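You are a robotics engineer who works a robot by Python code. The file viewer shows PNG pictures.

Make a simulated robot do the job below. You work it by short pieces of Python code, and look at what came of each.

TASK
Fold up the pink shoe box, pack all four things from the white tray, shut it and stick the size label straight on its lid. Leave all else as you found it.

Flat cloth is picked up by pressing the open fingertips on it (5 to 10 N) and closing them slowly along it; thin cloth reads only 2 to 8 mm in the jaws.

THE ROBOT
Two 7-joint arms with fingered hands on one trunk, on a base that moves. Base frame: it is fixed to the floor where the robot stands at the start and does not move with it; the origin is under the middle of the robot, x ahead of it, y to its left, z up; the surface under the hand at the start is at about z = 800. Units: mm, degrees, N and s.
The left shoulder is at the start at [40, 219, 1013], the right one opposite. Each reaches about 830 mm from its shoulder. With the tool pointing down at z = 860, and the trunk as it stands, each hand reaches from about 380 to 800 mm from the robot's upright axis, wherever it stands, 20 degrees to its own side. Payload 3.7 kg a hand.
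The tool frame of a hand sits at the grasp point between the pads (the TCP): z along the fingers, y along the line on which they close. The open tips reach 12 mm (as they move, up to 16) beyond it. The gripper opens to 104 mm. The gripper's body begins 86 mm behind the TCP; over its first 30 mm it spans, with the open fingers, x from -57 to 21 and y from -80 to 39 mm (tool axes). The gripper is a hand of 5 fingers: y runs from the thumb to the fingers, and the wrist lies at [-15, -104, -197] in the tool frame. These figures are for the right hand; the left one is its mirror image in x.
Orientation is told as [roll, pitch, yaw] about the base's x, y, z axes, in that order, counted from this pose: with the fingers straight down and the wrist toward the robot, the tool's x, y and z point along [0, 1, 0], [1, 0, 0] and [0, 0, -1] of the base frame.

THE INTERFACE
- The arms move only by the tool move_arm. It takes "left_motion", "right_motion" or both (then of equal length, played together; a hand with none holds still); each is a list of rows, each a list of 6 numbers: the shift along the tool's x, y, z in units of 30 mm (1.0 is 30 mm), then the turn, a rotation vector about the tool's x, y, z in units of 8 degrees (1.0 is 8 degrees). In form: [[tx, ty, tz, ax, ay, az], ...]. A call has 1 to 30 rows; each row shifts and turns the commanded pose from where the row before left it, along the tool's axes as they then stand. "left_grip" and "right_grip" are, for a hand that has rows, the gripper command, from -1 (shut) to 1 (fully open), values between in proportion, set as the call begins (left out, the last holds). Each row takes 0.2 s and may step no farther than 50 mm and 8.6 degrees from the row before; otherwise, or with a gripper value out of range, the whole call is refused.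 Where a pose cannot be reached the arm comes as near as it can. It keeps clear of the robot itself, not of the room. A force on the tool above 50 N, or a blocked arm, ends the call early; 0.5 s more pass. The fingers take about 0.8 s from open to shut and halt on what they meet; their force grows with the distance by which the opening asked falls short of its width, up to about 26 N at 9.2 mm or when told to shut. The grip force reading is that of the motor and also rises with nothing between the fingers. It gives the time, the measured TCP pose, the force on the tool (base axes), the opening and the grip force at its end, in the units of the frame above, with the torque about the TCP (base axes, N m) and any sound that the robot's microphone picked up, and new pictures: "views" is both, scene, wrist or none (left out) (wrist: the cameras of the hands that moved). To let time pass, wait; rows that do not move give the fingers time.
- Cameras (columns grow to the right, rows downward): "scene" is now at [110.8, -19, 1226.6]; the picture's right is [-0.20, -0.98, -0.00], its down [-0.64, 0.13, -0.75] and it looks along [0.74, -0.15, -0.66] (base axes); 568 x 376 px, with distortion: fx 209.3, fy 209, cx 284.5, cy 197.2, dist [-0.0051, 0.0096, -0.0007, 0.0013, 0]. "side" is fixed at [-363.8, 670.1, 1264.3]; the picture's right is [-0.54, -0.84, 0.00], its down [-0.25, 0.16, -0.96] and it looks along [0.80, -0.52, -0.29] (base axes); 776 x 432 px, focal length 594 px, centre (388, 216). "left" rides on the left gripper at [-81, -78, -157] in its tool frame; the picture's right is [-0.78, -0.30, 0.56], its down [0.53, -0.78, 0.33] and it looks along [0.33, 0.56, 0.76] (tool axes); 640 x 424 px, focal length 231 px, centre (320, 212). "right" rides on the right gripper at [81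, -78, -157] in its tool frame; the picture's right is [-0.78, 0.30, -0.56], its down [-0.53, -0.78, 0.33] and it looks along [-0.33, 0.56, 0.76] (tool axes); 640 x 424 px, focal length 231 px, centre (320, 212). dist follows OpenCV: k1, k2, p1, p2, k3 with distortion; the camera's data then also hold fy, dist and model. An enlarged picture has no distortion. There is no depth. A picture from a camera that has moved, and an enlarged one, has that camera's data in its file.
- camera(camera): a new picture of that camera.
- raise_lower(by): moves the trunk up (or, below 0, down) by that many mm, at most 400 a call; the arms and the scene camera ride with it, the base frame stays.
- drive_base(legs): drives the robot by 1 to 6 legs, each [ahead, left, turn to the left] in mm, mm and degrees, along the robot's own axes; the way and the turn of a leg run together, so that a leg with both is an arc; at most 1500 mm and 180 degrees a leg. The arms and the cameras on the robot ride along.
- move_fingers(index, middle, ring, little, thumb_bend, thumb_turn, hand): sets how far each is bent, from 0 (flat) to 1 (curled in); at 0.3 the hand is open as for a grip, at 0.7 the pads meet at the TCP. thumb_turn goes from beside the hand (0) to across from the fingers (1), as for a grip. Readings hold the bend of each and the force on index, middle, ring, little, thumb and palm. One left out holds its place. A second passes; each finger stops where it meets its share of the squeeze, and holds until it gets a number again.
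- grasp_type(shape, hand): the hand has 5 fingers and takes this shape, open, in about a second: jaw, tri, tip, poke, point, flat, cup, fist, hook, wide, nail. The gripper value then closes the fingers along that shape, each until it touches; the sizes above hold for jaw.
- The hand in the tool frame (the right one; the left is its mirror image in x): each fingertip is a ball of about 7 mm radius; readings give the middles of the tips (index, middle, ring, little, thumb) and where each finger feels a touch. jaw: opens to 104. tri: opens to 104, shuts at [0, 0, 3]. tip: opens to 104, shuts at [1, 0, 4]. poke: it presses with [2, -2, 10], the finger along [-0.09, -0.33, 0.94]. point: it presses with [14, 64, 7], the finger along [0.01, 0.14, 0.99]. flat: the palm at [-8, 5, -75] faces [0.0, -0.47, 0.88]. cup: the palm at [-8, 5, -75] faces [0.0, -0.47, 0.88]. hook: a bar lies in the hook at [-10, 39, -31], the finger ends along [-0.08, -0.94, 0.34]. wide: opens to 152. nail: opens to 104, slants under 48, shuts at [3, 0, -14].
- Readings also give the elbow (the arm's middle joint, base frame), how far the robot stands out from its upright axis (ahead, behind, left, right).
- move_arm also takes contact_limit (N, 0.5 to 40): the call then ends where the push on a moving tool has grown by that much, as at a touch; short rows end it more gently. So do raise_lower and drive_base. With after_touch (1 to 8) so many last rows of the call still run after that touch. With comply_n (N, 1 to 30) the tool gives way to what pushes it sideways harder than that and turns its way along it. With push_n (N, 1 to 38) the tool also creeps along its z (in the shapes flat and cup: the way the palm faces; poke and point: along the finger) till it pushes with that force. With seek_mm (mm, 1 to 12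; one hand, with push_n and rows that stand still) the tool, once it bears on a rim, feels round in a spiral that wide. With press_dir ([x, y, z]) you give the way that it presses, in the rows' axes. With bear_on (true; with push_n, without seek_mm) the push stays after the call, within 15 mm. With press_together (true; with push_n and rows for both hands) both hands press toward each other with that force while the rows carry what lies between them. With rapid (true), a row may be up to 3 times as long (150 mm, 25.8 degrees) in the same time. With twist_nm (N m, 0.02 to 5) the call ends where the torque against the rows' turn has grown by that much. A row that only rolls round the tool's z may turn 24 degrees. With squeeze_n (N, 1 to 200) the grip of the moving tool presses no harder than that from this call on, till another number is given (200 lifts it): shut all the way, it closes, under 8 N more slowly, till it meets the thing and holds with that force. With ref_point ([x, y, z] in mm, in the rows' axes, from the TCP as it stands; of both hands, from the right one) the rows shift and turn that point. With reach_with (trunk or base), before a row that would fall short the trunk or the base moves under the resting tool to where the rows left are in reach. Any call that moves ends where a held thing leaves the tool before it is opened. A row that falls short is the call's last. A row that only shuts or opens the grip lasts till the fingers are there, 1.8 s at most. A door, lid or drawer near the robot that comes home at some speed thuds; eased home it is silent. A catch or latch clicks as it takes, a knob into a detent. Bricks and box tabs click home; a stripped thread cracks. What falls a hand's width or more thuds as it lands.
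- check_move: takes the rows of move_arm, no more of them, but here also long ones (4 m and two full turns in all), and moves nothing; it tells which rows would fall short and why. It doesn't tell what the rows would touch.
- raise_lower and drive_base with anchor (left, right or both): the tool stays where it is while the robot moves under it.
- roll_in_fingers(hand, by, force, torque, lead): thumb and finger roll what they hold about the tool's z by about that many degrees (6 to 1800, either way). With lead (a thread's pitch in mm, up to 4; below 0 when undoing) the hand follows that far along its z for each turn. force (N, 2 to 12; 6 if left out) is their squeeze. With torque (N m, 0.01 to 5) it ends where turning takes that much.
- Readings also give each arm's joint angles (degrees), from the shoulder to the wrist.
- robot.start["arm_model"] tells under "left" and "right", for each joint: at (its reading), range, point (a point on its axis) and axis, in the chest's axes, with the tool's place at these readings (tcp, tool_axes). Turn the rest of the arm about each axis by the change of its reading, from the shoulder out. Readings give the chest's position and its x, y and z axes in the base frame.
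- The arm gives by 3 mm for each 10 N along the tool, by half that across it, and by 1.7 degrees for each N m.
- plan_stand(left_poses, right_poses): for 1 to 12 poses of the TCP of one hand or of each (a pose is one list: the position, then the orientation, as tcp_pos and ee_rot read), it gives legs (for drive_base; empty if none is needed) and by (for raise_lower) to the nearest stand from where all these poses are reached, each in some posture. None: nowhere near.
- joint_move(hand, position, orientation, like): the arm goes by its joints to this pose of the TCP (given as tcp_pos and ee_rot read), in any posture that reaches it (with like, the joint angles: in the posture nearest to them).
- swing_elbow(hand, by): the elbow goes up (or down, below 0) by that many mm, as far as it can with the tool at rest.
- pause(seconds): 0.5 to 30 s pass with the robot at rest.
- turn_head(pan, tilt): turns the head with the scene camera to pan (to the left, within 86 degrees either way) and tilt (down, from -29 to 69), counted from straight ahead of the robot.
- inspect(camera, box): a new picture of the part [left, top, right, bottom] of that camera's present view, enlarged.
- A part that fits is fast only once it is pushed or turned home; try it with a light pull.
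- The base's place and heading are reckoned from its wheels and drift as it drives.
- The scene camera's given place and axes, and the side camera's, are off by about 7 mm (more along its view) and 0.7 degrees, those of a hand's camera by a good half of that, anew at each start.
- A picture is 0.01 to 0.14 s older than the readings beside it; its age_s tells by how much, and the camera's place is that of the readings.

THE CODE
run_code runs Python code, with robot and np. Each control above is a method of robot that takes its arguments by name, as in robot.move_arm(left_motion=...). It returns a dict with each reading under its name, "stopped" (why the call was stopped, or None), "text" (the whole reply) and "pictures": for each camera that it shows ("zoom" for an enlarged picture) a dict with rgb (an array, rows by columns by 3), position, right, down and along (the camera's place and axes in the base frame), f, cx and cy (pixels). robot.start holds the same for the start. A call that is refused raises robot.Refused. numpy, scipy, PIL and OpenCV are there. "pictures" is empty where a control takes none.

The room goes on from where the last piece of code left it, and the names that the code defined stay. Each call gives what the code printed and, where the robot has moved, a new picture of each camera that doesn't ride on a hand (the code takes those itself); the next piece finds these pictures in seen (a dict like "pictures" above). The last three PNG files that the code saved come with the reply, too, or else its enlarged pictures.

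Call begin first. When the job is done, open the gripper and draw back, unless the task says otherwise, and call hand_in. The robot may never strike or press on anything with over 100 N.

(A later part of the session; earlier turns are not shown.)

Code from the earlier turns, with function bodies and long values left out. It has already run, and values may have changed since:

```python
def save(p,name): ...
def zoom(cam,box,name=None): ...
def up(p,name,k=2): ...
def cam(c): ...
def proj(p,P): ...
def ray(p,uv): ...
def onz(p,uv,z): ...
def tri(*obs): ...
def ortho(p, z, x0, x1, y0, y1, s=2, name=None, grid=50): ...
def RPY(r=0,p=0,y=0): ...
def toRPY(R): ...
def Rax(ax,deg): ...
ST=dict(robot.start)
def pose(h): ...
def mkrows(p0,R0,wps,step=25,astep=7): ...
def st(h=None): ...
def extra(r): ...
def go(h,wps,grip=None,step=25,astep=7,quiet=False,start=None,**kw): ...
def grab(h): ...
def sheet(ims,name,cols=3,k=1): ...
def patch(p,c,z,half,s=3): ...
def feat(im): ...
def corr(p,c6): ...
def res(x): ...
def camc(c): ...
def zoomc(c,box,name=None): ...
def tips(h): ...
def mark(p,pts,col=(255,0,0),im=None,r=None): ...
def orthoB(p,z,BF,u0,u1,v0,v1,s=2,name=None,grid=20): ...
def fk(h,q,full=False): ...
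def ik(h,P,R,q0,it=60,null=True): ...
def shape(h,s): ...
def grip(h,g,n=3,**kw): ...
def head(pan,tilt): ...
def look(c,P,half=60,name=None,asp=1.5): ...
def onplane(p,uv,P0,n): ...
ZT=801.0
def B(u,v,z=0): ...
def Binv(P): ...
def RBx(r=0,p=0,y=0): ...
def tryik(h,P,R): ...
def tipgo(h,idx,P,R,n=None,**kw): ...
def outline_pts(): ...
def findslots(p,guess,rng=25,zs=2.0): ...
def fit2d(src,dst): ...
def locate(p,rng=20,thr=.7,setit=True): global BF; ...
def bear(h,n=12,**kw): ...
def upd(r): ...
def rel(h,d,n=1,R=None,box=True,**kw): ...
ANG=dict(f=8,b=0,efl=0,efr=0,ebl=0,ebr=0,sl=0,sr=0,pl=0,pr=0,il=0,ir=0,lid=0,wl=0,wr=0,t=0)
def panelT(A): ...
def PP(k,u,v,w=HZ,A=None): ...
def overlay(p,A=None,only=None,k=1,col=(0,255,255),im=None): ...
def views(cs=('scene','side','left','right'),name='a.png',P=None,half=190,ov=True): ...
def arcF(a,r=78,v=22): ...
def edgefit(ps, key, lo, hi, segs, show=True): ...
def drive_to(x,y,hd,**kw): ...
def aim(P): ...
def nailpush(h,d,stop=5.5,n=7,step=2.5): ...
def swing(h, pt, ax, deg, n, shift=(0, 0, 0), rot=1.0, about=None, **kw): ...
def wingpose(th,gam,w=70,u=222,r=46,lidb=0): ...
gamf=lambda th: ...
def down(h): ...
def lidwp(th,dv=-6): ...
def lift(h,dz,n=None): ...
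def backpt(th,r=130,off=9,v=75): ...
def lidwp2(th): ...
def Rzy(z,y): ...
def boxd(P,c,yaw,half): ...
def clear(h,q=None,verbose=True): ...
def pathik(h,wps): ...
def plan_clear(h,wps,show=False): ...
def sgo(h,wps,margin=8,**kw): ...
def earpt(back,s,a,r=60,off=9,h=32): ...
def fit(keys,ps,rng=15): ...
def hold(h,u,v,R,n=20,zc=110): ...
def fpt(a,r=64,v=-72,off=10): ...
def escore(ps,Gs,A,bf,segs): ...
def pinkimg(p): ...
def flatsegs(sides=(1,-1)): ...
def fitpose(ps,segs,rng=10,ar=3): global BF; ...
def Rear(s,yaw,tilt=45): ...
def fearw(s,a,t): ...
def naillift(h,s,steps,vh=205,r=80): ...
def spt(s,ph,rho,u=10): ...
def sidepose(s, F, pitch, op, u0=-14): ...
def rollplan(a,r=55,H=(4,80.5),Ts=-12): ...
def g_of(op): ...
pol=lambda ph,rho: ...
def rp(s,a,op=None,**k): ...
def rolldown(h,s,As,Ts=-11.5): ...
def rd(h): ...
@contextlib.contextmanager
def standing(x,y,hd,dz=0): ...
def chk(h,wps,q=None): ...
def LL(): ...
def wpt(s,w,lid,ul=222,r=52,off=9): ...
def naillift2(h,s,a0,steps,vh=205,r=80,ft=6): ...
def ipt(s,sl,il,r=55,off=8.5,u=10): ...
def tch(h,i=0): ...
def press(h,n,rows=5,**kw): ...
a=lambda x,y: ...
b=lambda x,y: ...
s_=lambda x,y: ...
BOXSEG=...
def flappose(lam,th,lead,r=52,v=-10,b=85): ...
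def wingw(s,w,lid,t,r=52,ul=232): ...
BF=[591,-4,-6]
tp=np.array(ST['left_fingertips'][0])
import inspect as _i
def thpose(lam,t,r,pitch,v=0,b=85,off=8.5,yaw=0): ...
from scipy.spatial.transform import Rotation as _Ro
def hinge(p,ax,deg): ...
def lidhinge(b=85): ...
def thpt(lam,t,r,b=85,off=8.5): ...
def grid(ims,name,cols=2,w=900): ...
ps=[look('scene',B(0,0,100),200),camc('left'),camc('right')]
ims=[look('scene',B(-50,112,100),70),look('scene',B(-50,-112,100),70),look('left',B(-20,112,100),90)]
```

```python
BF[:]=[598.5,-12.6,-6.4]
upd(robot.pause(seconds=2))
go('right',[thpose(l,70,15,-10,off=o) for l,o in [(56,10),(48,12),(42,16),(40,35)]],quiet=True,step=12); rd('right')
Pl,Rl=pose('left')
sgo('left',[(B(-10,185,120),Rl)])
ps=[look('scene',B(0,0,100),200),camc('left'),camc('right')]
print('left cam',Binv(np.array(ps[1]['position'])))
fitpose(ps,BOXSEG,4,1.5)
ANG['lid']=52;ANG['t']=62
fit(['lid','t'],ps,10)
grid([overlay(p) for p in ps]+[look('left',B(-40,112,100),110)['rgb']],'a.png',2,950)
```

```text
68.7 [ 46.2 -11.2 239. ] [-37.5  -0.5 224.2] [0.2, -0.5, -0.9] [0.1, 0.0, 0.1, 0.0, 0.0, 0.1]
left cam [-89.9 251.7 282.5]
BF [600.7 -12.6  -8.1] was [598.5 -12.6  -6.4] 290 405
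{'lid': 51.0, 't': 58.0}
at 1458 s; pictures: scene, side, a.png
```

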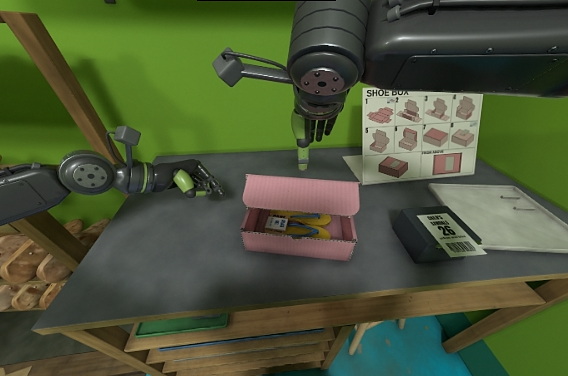

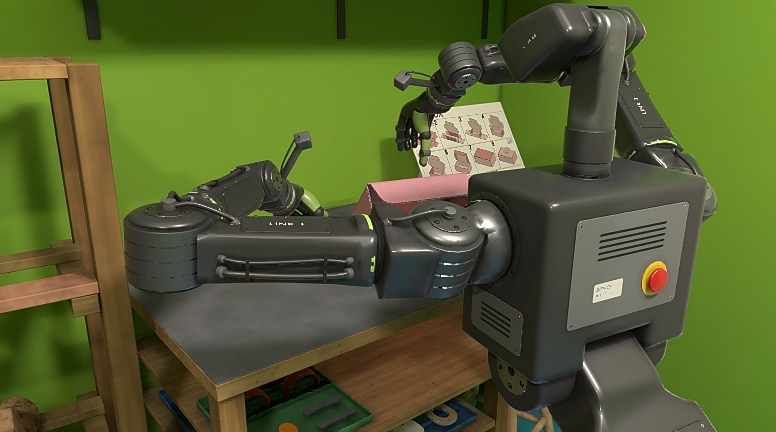

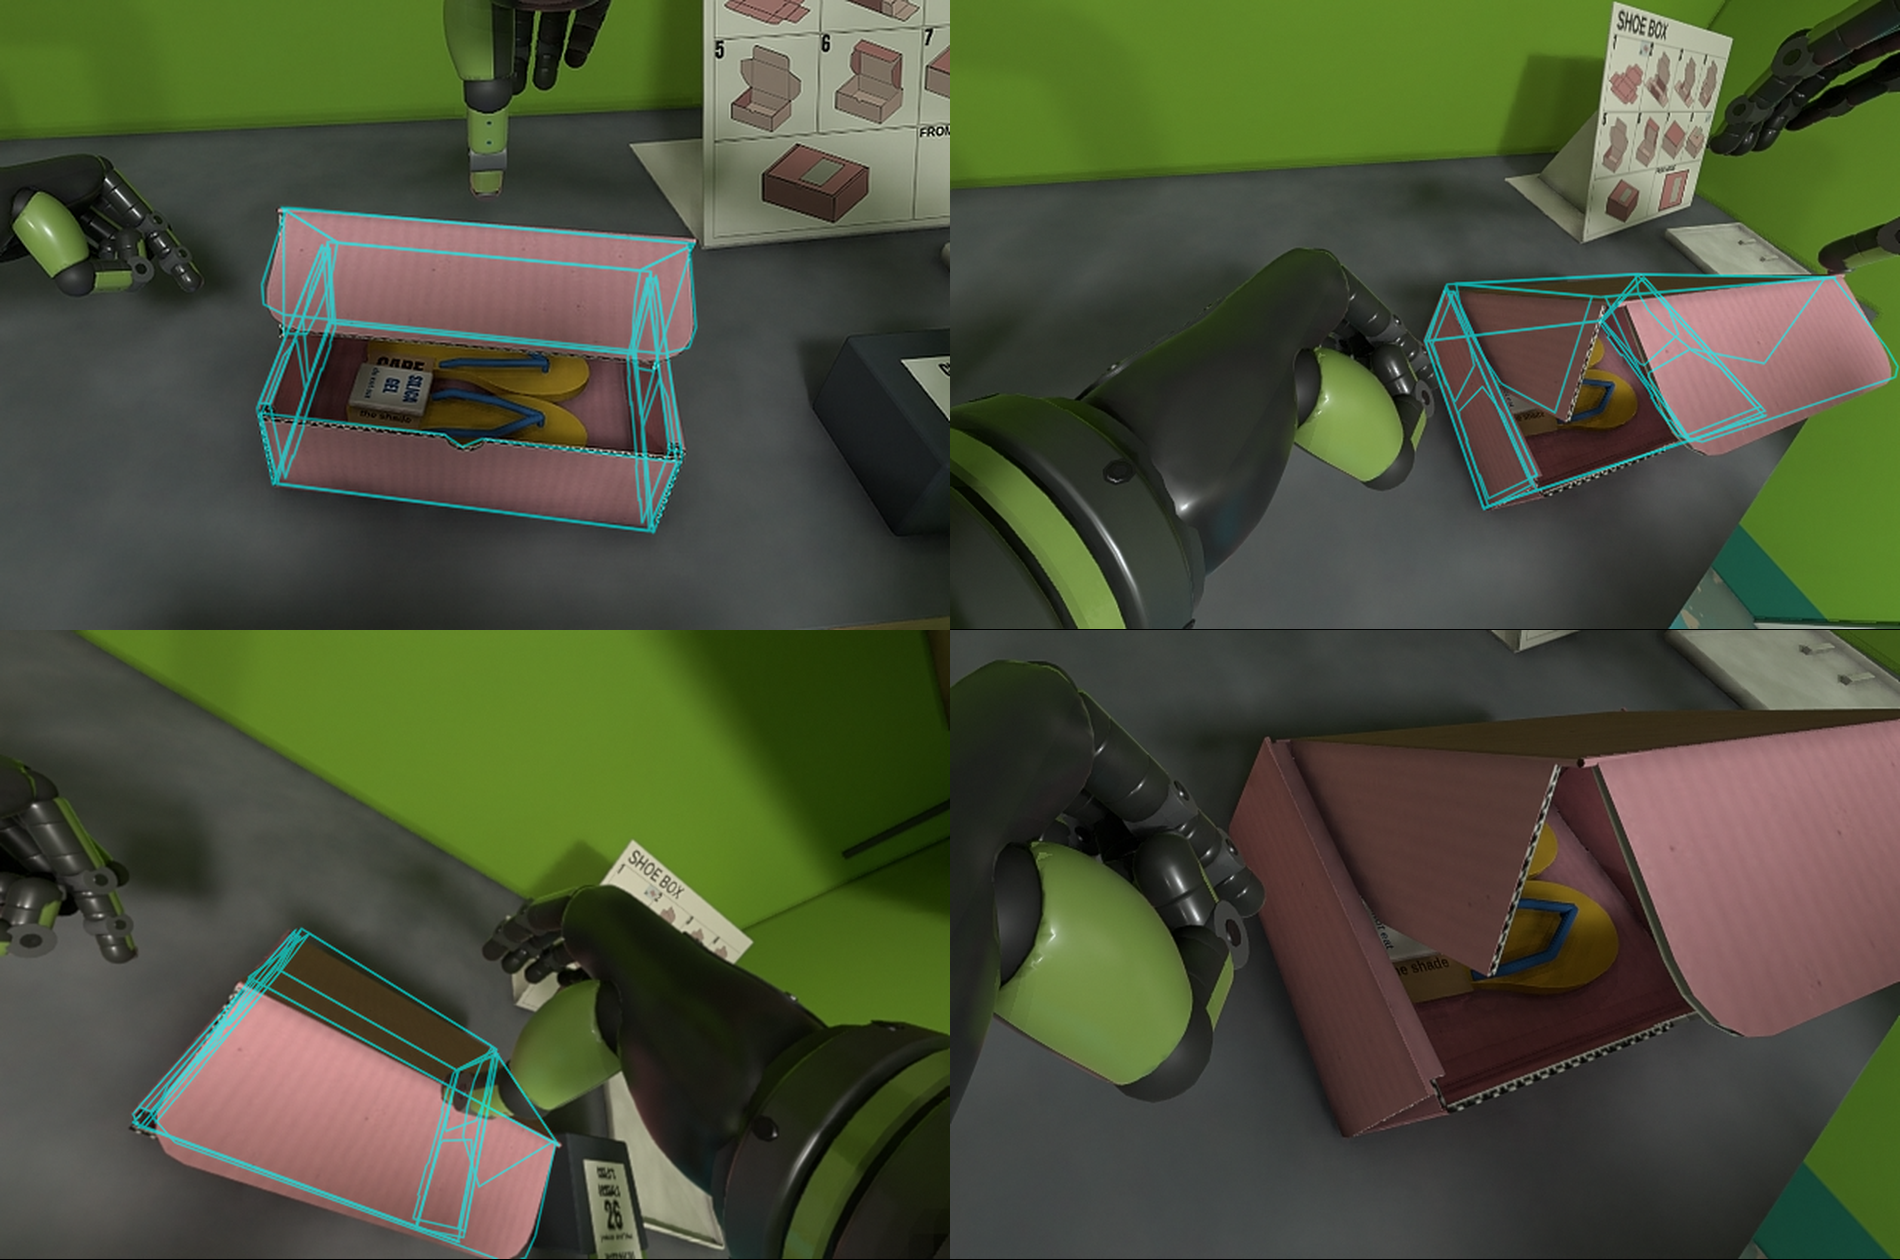

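```python
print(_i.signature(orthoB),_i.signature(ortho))
p=look('scene',B(-60,0,60),150)
o1=orthoB(p,ZT+80,BF,-120,-40,-140,140,6)
o2=orthoB(p,ZT+1,BF,-120,-40,-140,140,6)
pl=look('left',B(-80,60,60),130)
o3=orthoB(pl,ZT+80,BF,-120,-40,-140,140,6)
grid([o1,o2,o3],'a.png',1,1680)
```

```text
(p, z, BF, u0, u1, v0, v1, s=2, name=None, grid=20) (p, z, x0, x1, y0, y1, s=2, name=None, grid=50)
at 1458 s; pictures: a.png
```

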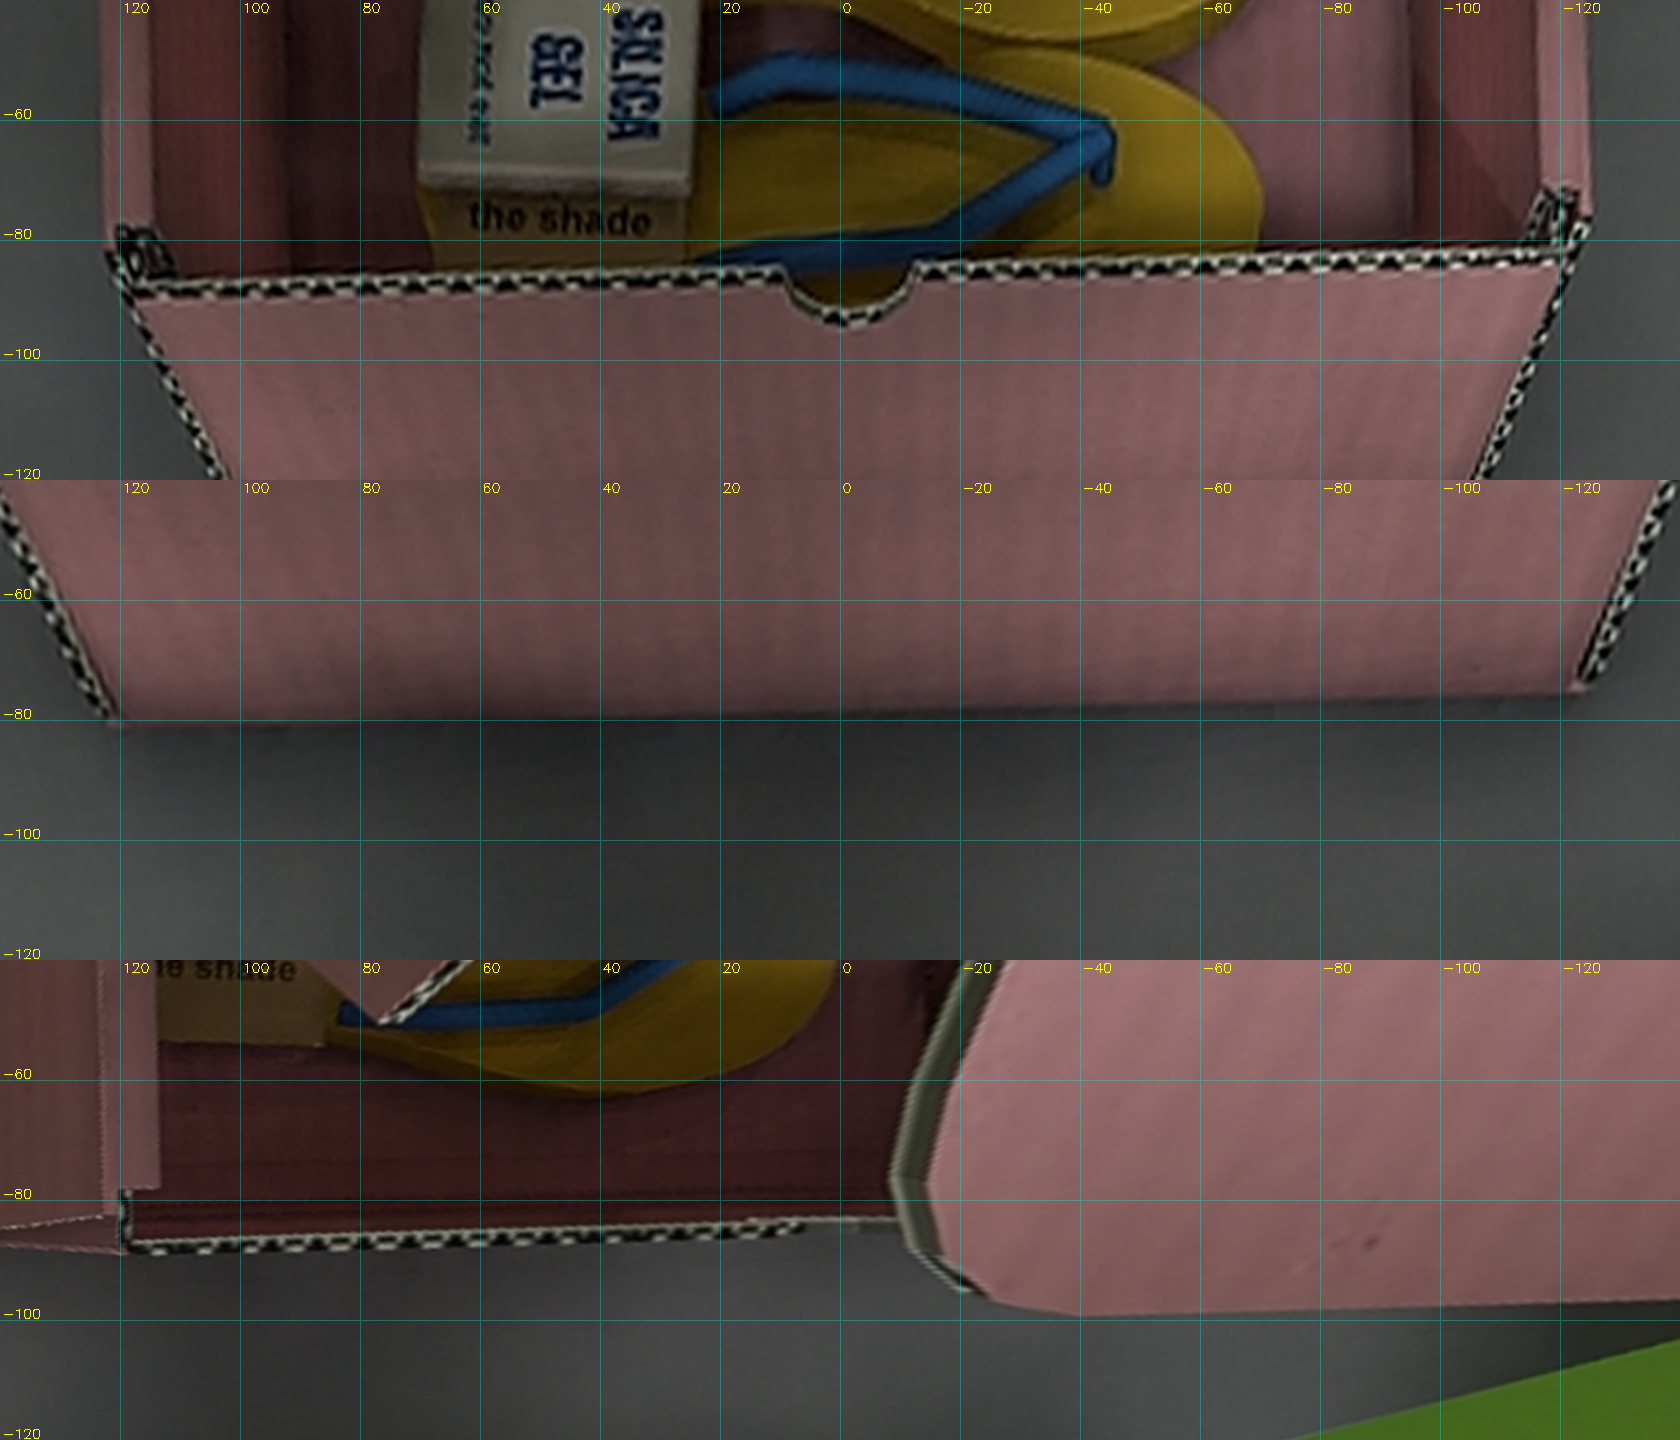

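```python
BF[:]=[601.5,-13.7,-6.85]
ANG['f']=85.5
go('right',[thpose(46,59,45,-8,off=28)],quiet=True); rd('right')
vax=B(0,1,0)-B(0,0,0)
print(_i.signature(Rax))
Rbs=_Ro.from_rotvec(np.radians(7)*vax).as_matrix()@RBx(0,0,-72)
print(Rbs[:,2],toRPY(Rbs), ST['left_fingertips'])
def bsp(u,v,z): return (B(u,v,z)-Rbs@tp,Rbs)
Pl,Rl=pose('left')
wl_=[('a',(B(30,200,170),Rl)),('b',bsp(125,170,130)),('c',bsp(125,60,70)),('d',bsp(110,15,55)),('e',bsp(92,15,55))]
chk('left',wl_)
for n,(P,R) in wl_: print(n,'cam',Binv(P+R@np.array([-81,-78,-157])),'wrist',Binv(P+R@np.array([15,-104,-197])))
```

```text
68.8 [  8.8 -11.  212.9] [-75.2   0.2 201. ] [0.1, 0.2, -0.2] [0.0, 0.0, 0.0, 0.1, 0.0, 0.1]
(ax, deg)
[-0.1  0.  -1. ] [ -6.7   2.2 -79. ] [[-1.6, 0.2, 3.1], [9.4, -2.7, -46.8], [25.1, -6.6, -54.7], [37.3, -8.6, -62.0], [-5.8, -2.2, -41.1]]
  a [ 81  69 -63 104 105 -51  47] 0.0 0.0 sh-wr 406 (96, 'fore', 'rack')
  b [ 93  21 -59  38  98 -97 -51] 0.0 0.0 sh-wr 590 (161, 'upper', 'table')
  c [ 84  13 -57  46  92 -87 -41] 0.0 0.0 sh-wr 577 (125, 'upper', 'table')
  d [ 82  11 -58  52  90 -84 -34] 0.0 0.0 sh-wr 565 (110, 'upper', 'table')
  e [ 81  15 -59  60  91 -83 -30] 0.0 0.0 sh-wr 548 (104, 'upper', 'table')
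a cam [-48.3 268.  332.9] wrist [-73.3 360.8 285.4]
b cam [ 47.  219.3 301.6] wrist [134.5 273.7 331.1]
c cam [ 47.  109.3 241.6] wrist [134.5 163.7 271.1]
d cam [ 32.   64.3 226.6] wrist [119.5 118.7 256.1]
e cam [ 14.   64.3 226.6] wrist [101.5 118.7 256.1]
at 1459 s; pictures: scene, side
```

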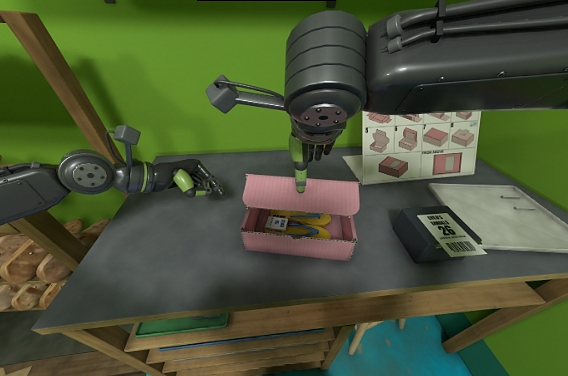

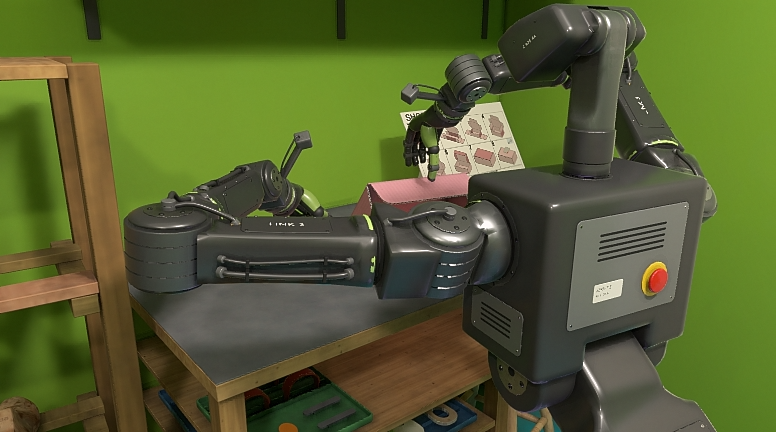

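```python
sgo('left',[w for n,w in wl_[:1]]+[bsp(115,170,140),bsp(122,70,80)]); rd('left')
go('left',[bsp(108,15,55)],quiet=True,step=12); rd('left')
go('left',[bsp(96,15,55)],quiet=True,step=5); rd('left')
ps=[look('scene',B(0,0,130),220),camc('left'),camc('right'),look('side',B(0,0,180),200)]
grid([p['rgb'] for p in ps],'a.png',2,950)
```

```text
0.2 [139.4  77.7 128.5] [124.6  72.3 124.6] [-0.3, 0.9, -0.4] [0.0, 0.1, 0.0, 0.1, 0.0, 0.0]
0.2 [124.4  19.2 104. ] [109.5  13.9 100. ] [-0.5, 0.5, 0.4] [0.2, 0.1, 0.1, 0.1, 0.0, 0.0]
0.2 [113.5  20.3 104.6] [ 98.6  15.1 100.8] [0.3, -0.3, 0.2] [0.0, 0.0, 0.1, 0.0, 0.0, 0.0]
at 1466 s; pictures: scene, side, a.png
```

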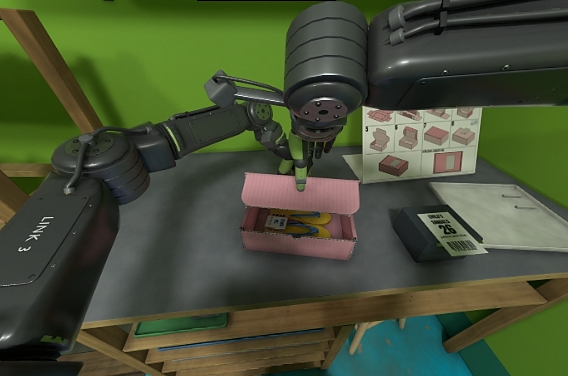

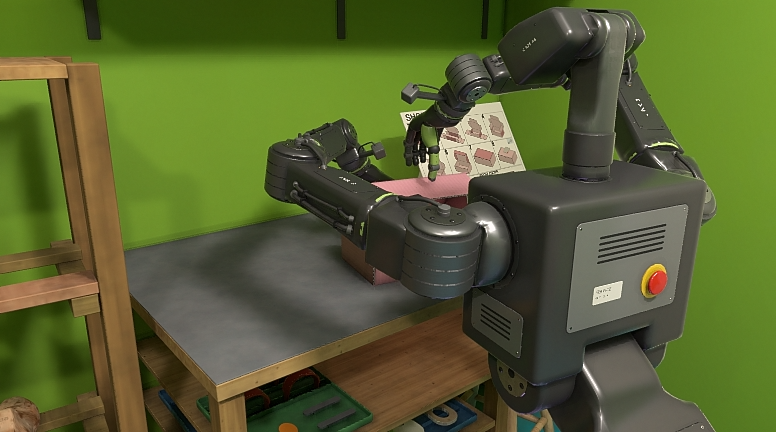

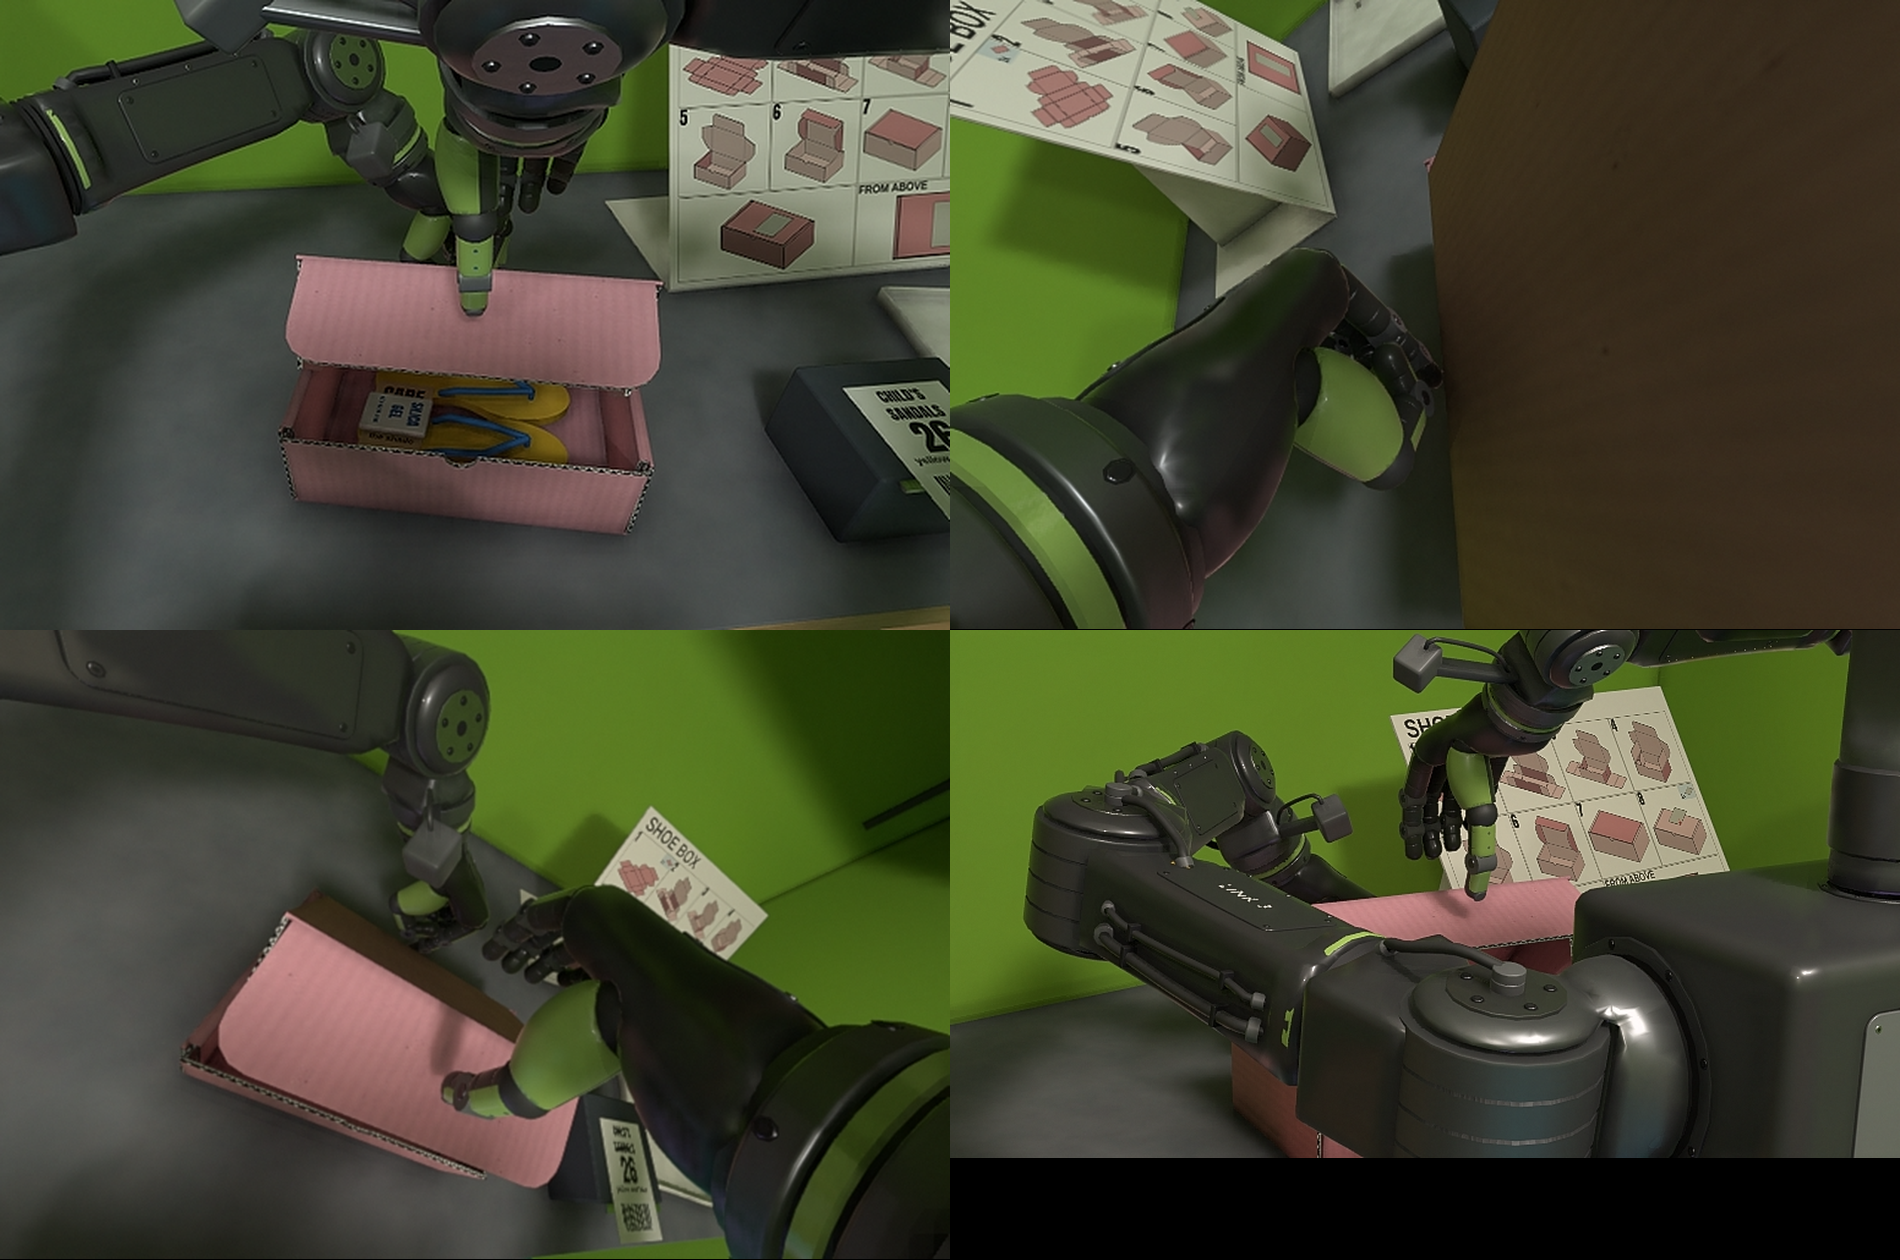

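```python
def ltip():
    P,R=pose('left'); return Binv(P+R@np.array(ST['left_fingertips'][0]))
print(ltip())
for u in (94,92):
    go('left',[bsp(u,15,55)],quiet=True,step=3); print(ltip(),ST['left_finger forces'],ST['left_force'])
grid([look('left',B(88,15,55),40)['rgb'],look('right',B(88,15,70),60)['rgb']],'a.png',2,900)
```

```text
[97.8 14.2 56.3]
[94.7 14.3 55. ] [0.0, 0.0, 0.0, 0.1, 0.0, 0.0] [0.0, 0.5, -0.5]
[94.  15.1 54.8] [0.0, 0.0, 0.0, 0.0, 0.1, 0.1] [0.7, 0.1, 0.5]
at 1467 s; pictures: scene, side, a.png
```

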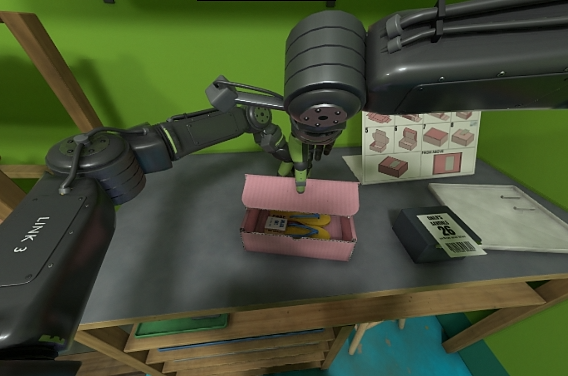

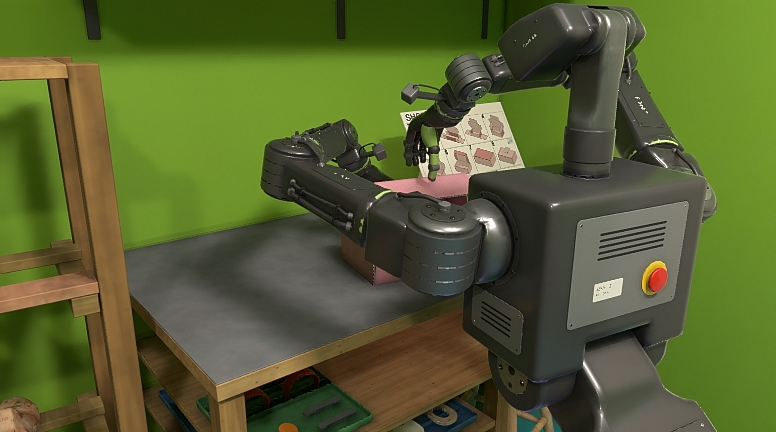

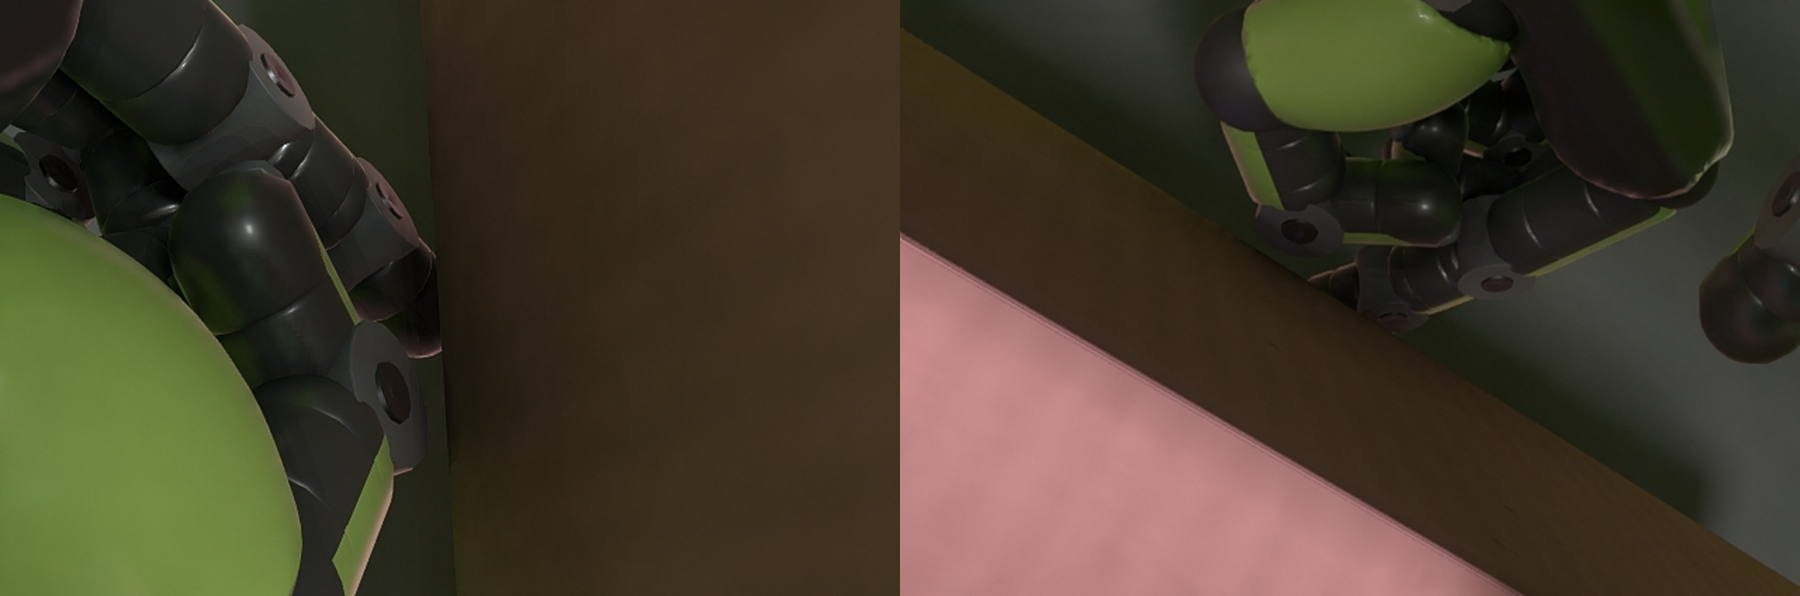

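```python
for u in (90,88,86):
    go('left',[bsp(u,15,55)],quiet=True,step=3); print(ltip(),ST['left_finger forces'],ST['left_force'])
    if ST['left_finger forces'][0]>0.35: break
FT=np.array(ST['right_fingertips'],float); tt=FT[4].copy(); print(FT)
def fgap(lam,t,r,p,b=85):
    P,R=thpose(lam,t,r,p,b=b); out=[]
    l=np.radians(lam)
    for k in range(3):
        q=Binv(P+R@FT[k]); d=np.array([q[0],q[2]])-lidhinge(b)
        out.append((round(d@np.array([-np.sin(l),np.cos(l)])),round(d@np.array([np.cos(l),np.sin(l)])-8.5,1)))
    return out
for l,t,p in [(46,59,-8),(54,70,-8),(58,80,-8),(59,95,-8),(59,95,-4),(59,95,0),(65,95,-4),(65,95,-8),(72,93,-8),(72,93,-14)]:
    print(l,t,p,fgap(l,t,44,p),thpt(l,t,44),thpt(l,t,70,off=1.5))
```

```text
[91.3 14.7 56.7] [0.0, 0.0, 0.1, 0.0, 0.1, 0.0] [-0.3, -0.7, 0.8]
[89.4 14.4 54.8] [0.1, 0.0, 0.0, 0.0, 0.0, 0.0] [-0.4, -0.5, 0.3]
[88.5 13.3 56.3] [0.1, 0.1, 0.1, 0.0, 0.5, 0.0] [0.4, -0.3, 0.1]
[[  5.8  42.    3.6]
 [-10.9  42.5   2.9]
 [-27.6  43.4   1.2]
 [-43.1  43.3 -13.1]
 [  0.1 -42.4   2.9]]
46 59 -8 [(131, np.float64(24.2)), (132, np.float64(25.1)), (132, np.float64(26.8))] [-69.7 183. ] [-93.  169.5]
54 70 -8 [(116, np.float64(11.2)), (116, np.float64(12.0)), (116, np.float64(13.9))] [-80.  152.2] [-97.7 131.8]
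58 80 -8 [(105, np.float64(3.4)), (105, np.float64(4.2)), (105, np.float64(6.1))] [-80.6 133.8] [-92.8 109.8]
59 95 -8 [(93, np.float64(-0.5)), (93, np.float64(0.4)), (93, np.float64(2.2))] [-73.1 122.7] [-78.2  96.3]
59 95 -4 [(89, np.float64(-5.2)), (89, np.float64(-4.4)), (89, np.float64(-2.5))] [-73.1 122.7] [-78.2  96.3]
59 95 0 [(86, np.float64(-10.2)), (86, np.float64(-9.3)), (86, np.float64(-7.4))] [-73.1 122.7] [-78.2  96.3]
65 95 -4 [(84, np.float64(-12.8)), (84, np.float64(-11.9)), (84, np.float64(-10.0))] [-76.8 105.8] [-79.1  79. ]
65 95 -8 [(87, np.float64(-7.7)), (87, np.float64(-6.8)), (88, np.float64(-4.9))] [-76.8 105.8] [-79.1  79. ]
72 93 -8 [(84, np.float64(-16.5)), (84, np.float64(-15.7)), (84, np.float64(-13.7))] [-80.3  86.5] [-80.2  59.6]
72 93 -14 [(88, np.float64(-8.8)), (88, np.float64(-7.9)), (88, np.float64(-6.0))] [-80.3  86.5] [-80.2  59.6]
at 1469 s; pictures: scene, side
```

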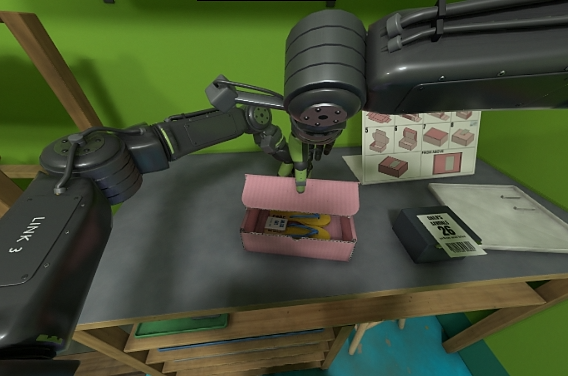

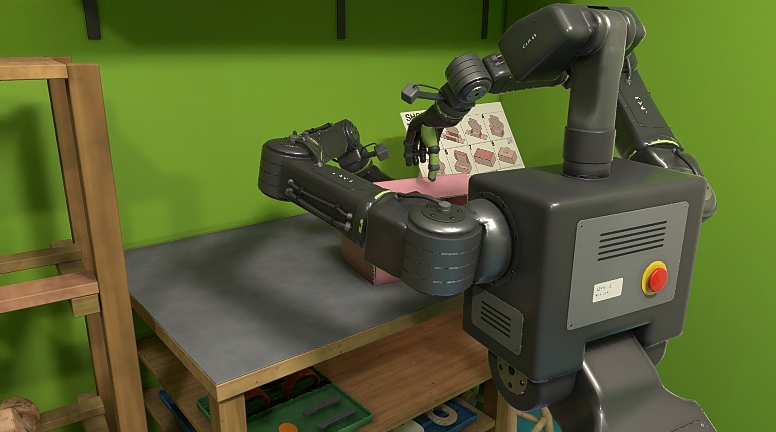

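```python
pl=camc('left'); pr=look('right',B(80,60,80),120)
o1=orthoB(pl,ZT+80.5,BF,50,120,-140,140,6)
o2=orthoB(pr,ZT+80.5,BF,50,120,-140,140,6)
o3=orthoB(look('right',B(-80,60,80),120),ZT+80,BF,-120,-50,-140,140,6)
grid([o1,o2,o3],'a.png',1,1680)
```

```text
at 1469 s; pictures: a.png
```

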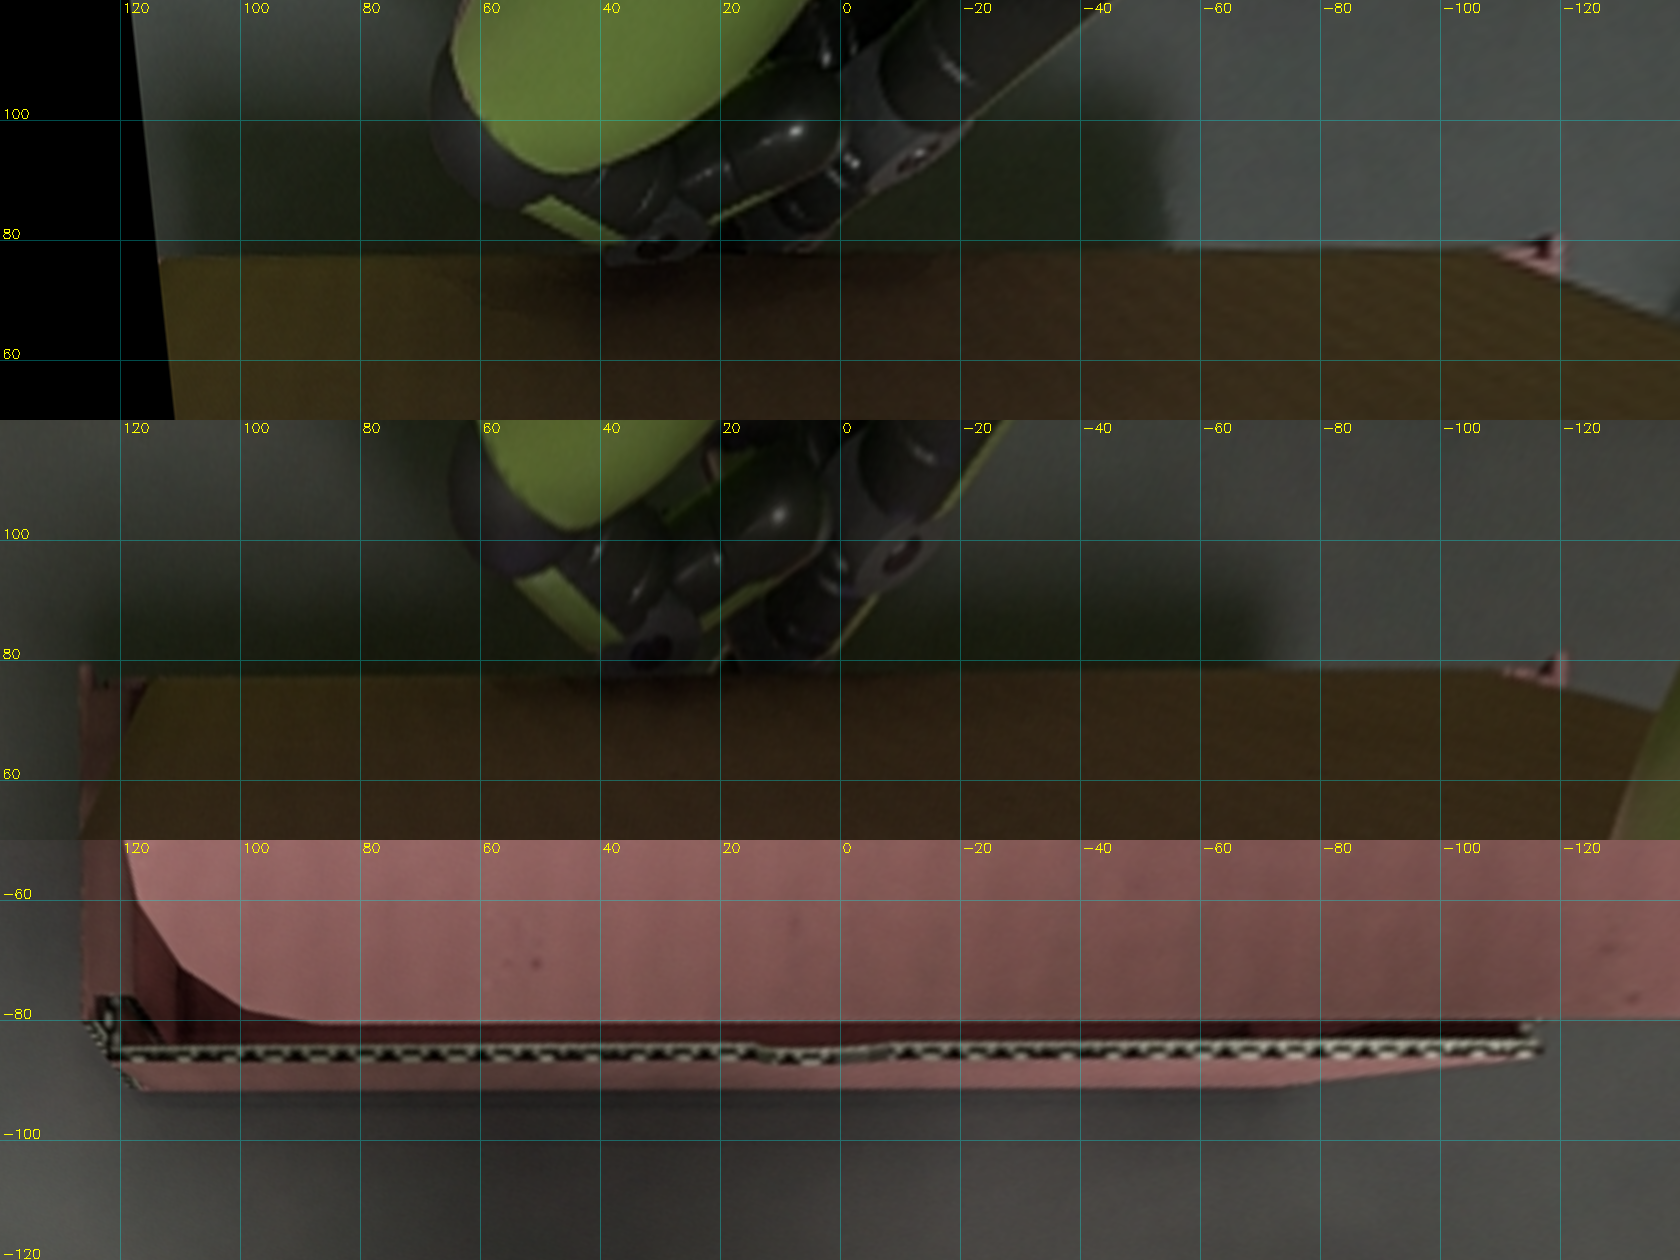

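```python
ANG['b']=91.5; ANG['lid']=43; ANG['t']=62
ps=[look('scene',B(0,0,100),200),camc('right')]
fit(['lid','t'],ps,8)
grid([overlay(p) for p in ps],'a.png',2,950)
for l,t,p in [(45,61,-8),(52,72,-8),(55,82,-8),(56,92,-8),(56,102,-8),(60,102,-8),(60,102,-12),(65,102,-12),(65,102,-16),(72,99,-16),(72,99,-22)]:
    print(l,t,p,fgap(l,t,44,p,90),thpt(l,t,44,90),thpt(l,t,70,90,off=1.5))
```

```text
{'lid': 42.0, 't': 70.0}
45 61 -8 [(131, np.float64(24.1)), (132, np.float64(24.9)), (132, np.float64(26.7))] [-74.5 184.4] [-97.6 170.5]
52 72 -8 [(117, np.float64(12.5)), (117, np.float64(13.4)), (117, np.float64(15.2))] [-83.6 156.8] [-101.2  136.4]
55 82 -8 [(106, np.float64(6.2)), (106, np.float64(7.0)), (107, np.float64(8.9))] [-83.4 141.4] [-96.  117.7]
56 92 -8 [(98, np.float64(3.2)), (98, np.float64(4.0)), (98, np.float64(5.9))] [-79.2 132.8] [-87. 107.]
56 102 -8 [(90, np.float64(2.6)), (90, np.float64(3.5)), (91, np.float64(5.4))] [-73. 128.] [-76.3 101.3]
60 102 -8 [(86, np.float64(-1.9)), (86, np.float64(-1.0)), (87, np.float64(0.9))] [-76.  117.3] [-77.4  90.4]
60 102 -12 [(90, np.float64(2.6)), (90, np.float64(3.5)), (91, np.float64(5.4))] [-76.  117.3] [-77.4  90.4]
65 102 -12 [(85, np.float64(-3.1)), (85, np.float64(-2.2)), (86, np.float64(-0.3))] [-78.8 103.6] [-77.8  76.7]
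65 102 -16 [(89, np.float64(1.5)), (89, np.float64(2.4)), (90, np.float64(4.3))] [-78.8 103.6] [-77.8  76.7]
72 99 -16 [(85, np.float64(-6.7)), (85, np.float64(-5.8)), (85, np.float64(-3.9))] [-82.7  85. ] [-79.9  58.2]
72 99 -22 [(90, np.float64(0.4)), (90, np.float64(1.3)), (91, np.float64(3.2))] [-82.7  85. ] [-79.9  58.2]
at 1469 s; pictures: a.png
```

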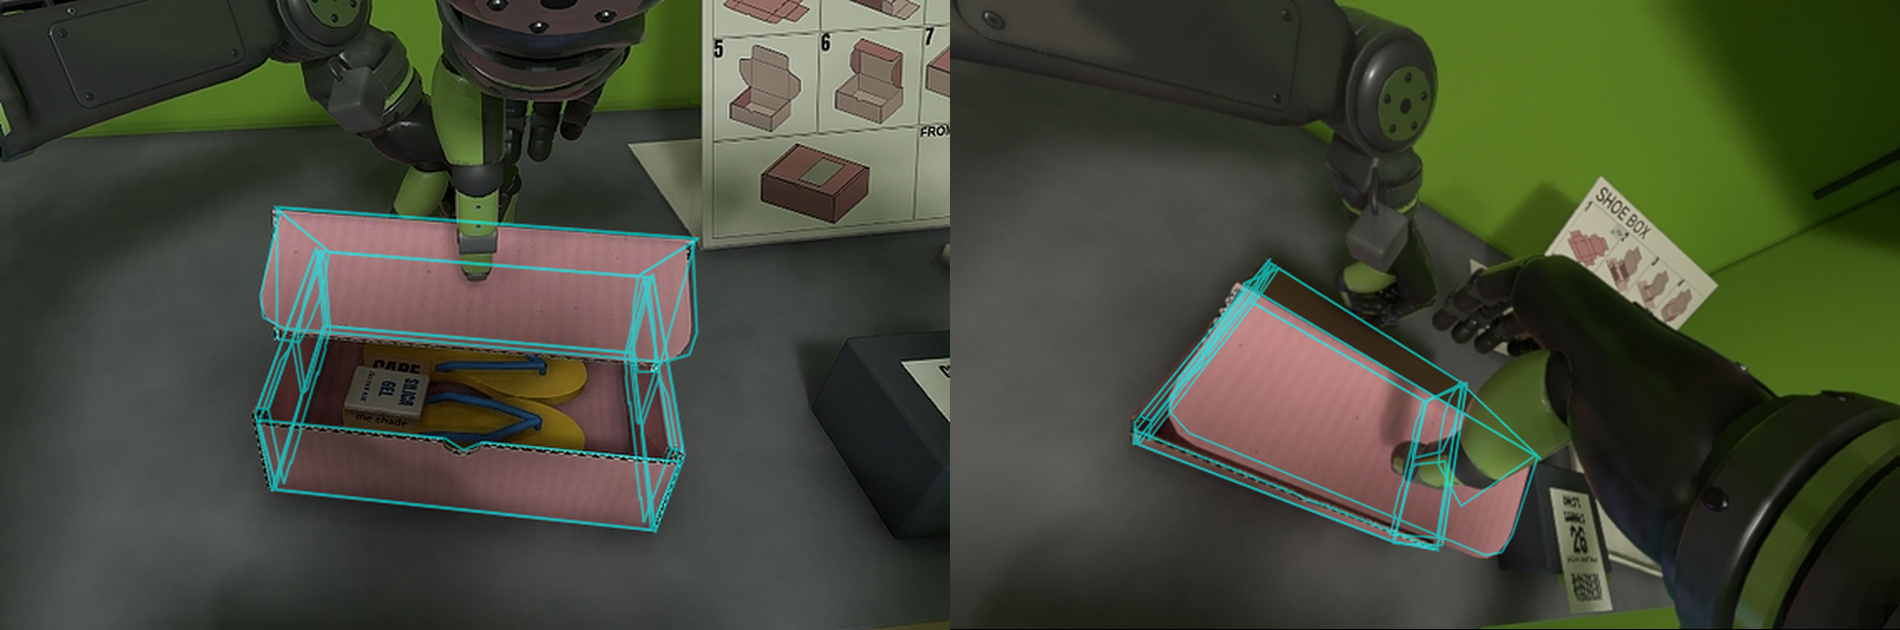

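```python
def vstep(l,t,p,r=None,off=8.5,b=90,step=6):
    if r is None: r=50-7*(l+t-110)/55
    go('right',[thpose(l,t,r,p,b=b,off=off)],quiet=True,step=step)
    P,R=pose('right'); q=Binv(P+R@np.array(ST['right_fingertips'][4]))
    print(l,t,p,'thumb',q,'want',thpt(l,t,r,b,off),'ff',ST['right_finger forces'],'F',ST['right_force'],'| L',ST['left_finger forces'][0],ST['left_finger forces'][4])
go('right',[thpose(43.5,67,50,-8,b=91.5,off=18)],quiet=True)
vstep(43.5,67,-8,b=91.5)
for l,t,p in [(48,73,-8),(52,80,-8),(54,88,-8),(55,95,-8),(56,101,-8)]: vstep(l,t,p)
ANG.update(b=91.5,lid=54.5,t=101)
ps=[look('scene',B(-40,0,100),160),look('right',B(-60,40,100),130)]
grid([p['rgb'] for p in ps]+[overlay(p) for p in ps],'a.png',2,950)
```

```text
43.5 67 -8 thumb [-78.5  -0.7 180.9] want [-78.8 181.7] ff [0.0, 0.0, 0.0, 0.0, 0.1, 0.1] F [0.2, -0.1, 0.0] | L 0.1 0.6
48 73 -8 thumb [-83.2  -0.2 167.6] want [-81.5 164.8] ff [0.0, 0.1, 0.0, 0.0, 1.0, 0.1] F [-1.6, -0.8, 1.7] | L 0.1 0.2
52 80 -8 thumb [-84.6   0.8 147.6] want [-83.1 149. ] ff [0.1, 0.1, 0.0, 0.0, 1.6, 0.0] F [-0.7, 1.3, 1.1] | L 0.1 0.1
54 88 -8 thumb [-82.8  -0.8 138.7] want [-80.6 139.1] ff [0.0, 0.1, 0.1, 0.0, 2.0, 0.0] F [-1.3, 0.4, 1.0] | L 0.0 0.5
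55 95 -8 thumb [-77.2   0.1 131.8] want [-77.  133.2] ff [0.1, 0.0, 0.0, 0.1, 2.6, 0.1] F [-1.0, -0.9, 2.0] | L 0.5 0.8
56 101 -8 thumb [-74.7   0.5 127.8] want [-73.7 128.4] ff [0.1, 0.0, 0.1, 0.1, 3.0, 0.0] F [-2.9, 1.1, 1.8] | L 1.9 1.1
at 1475 s; pictures: scene, side, a.png
```

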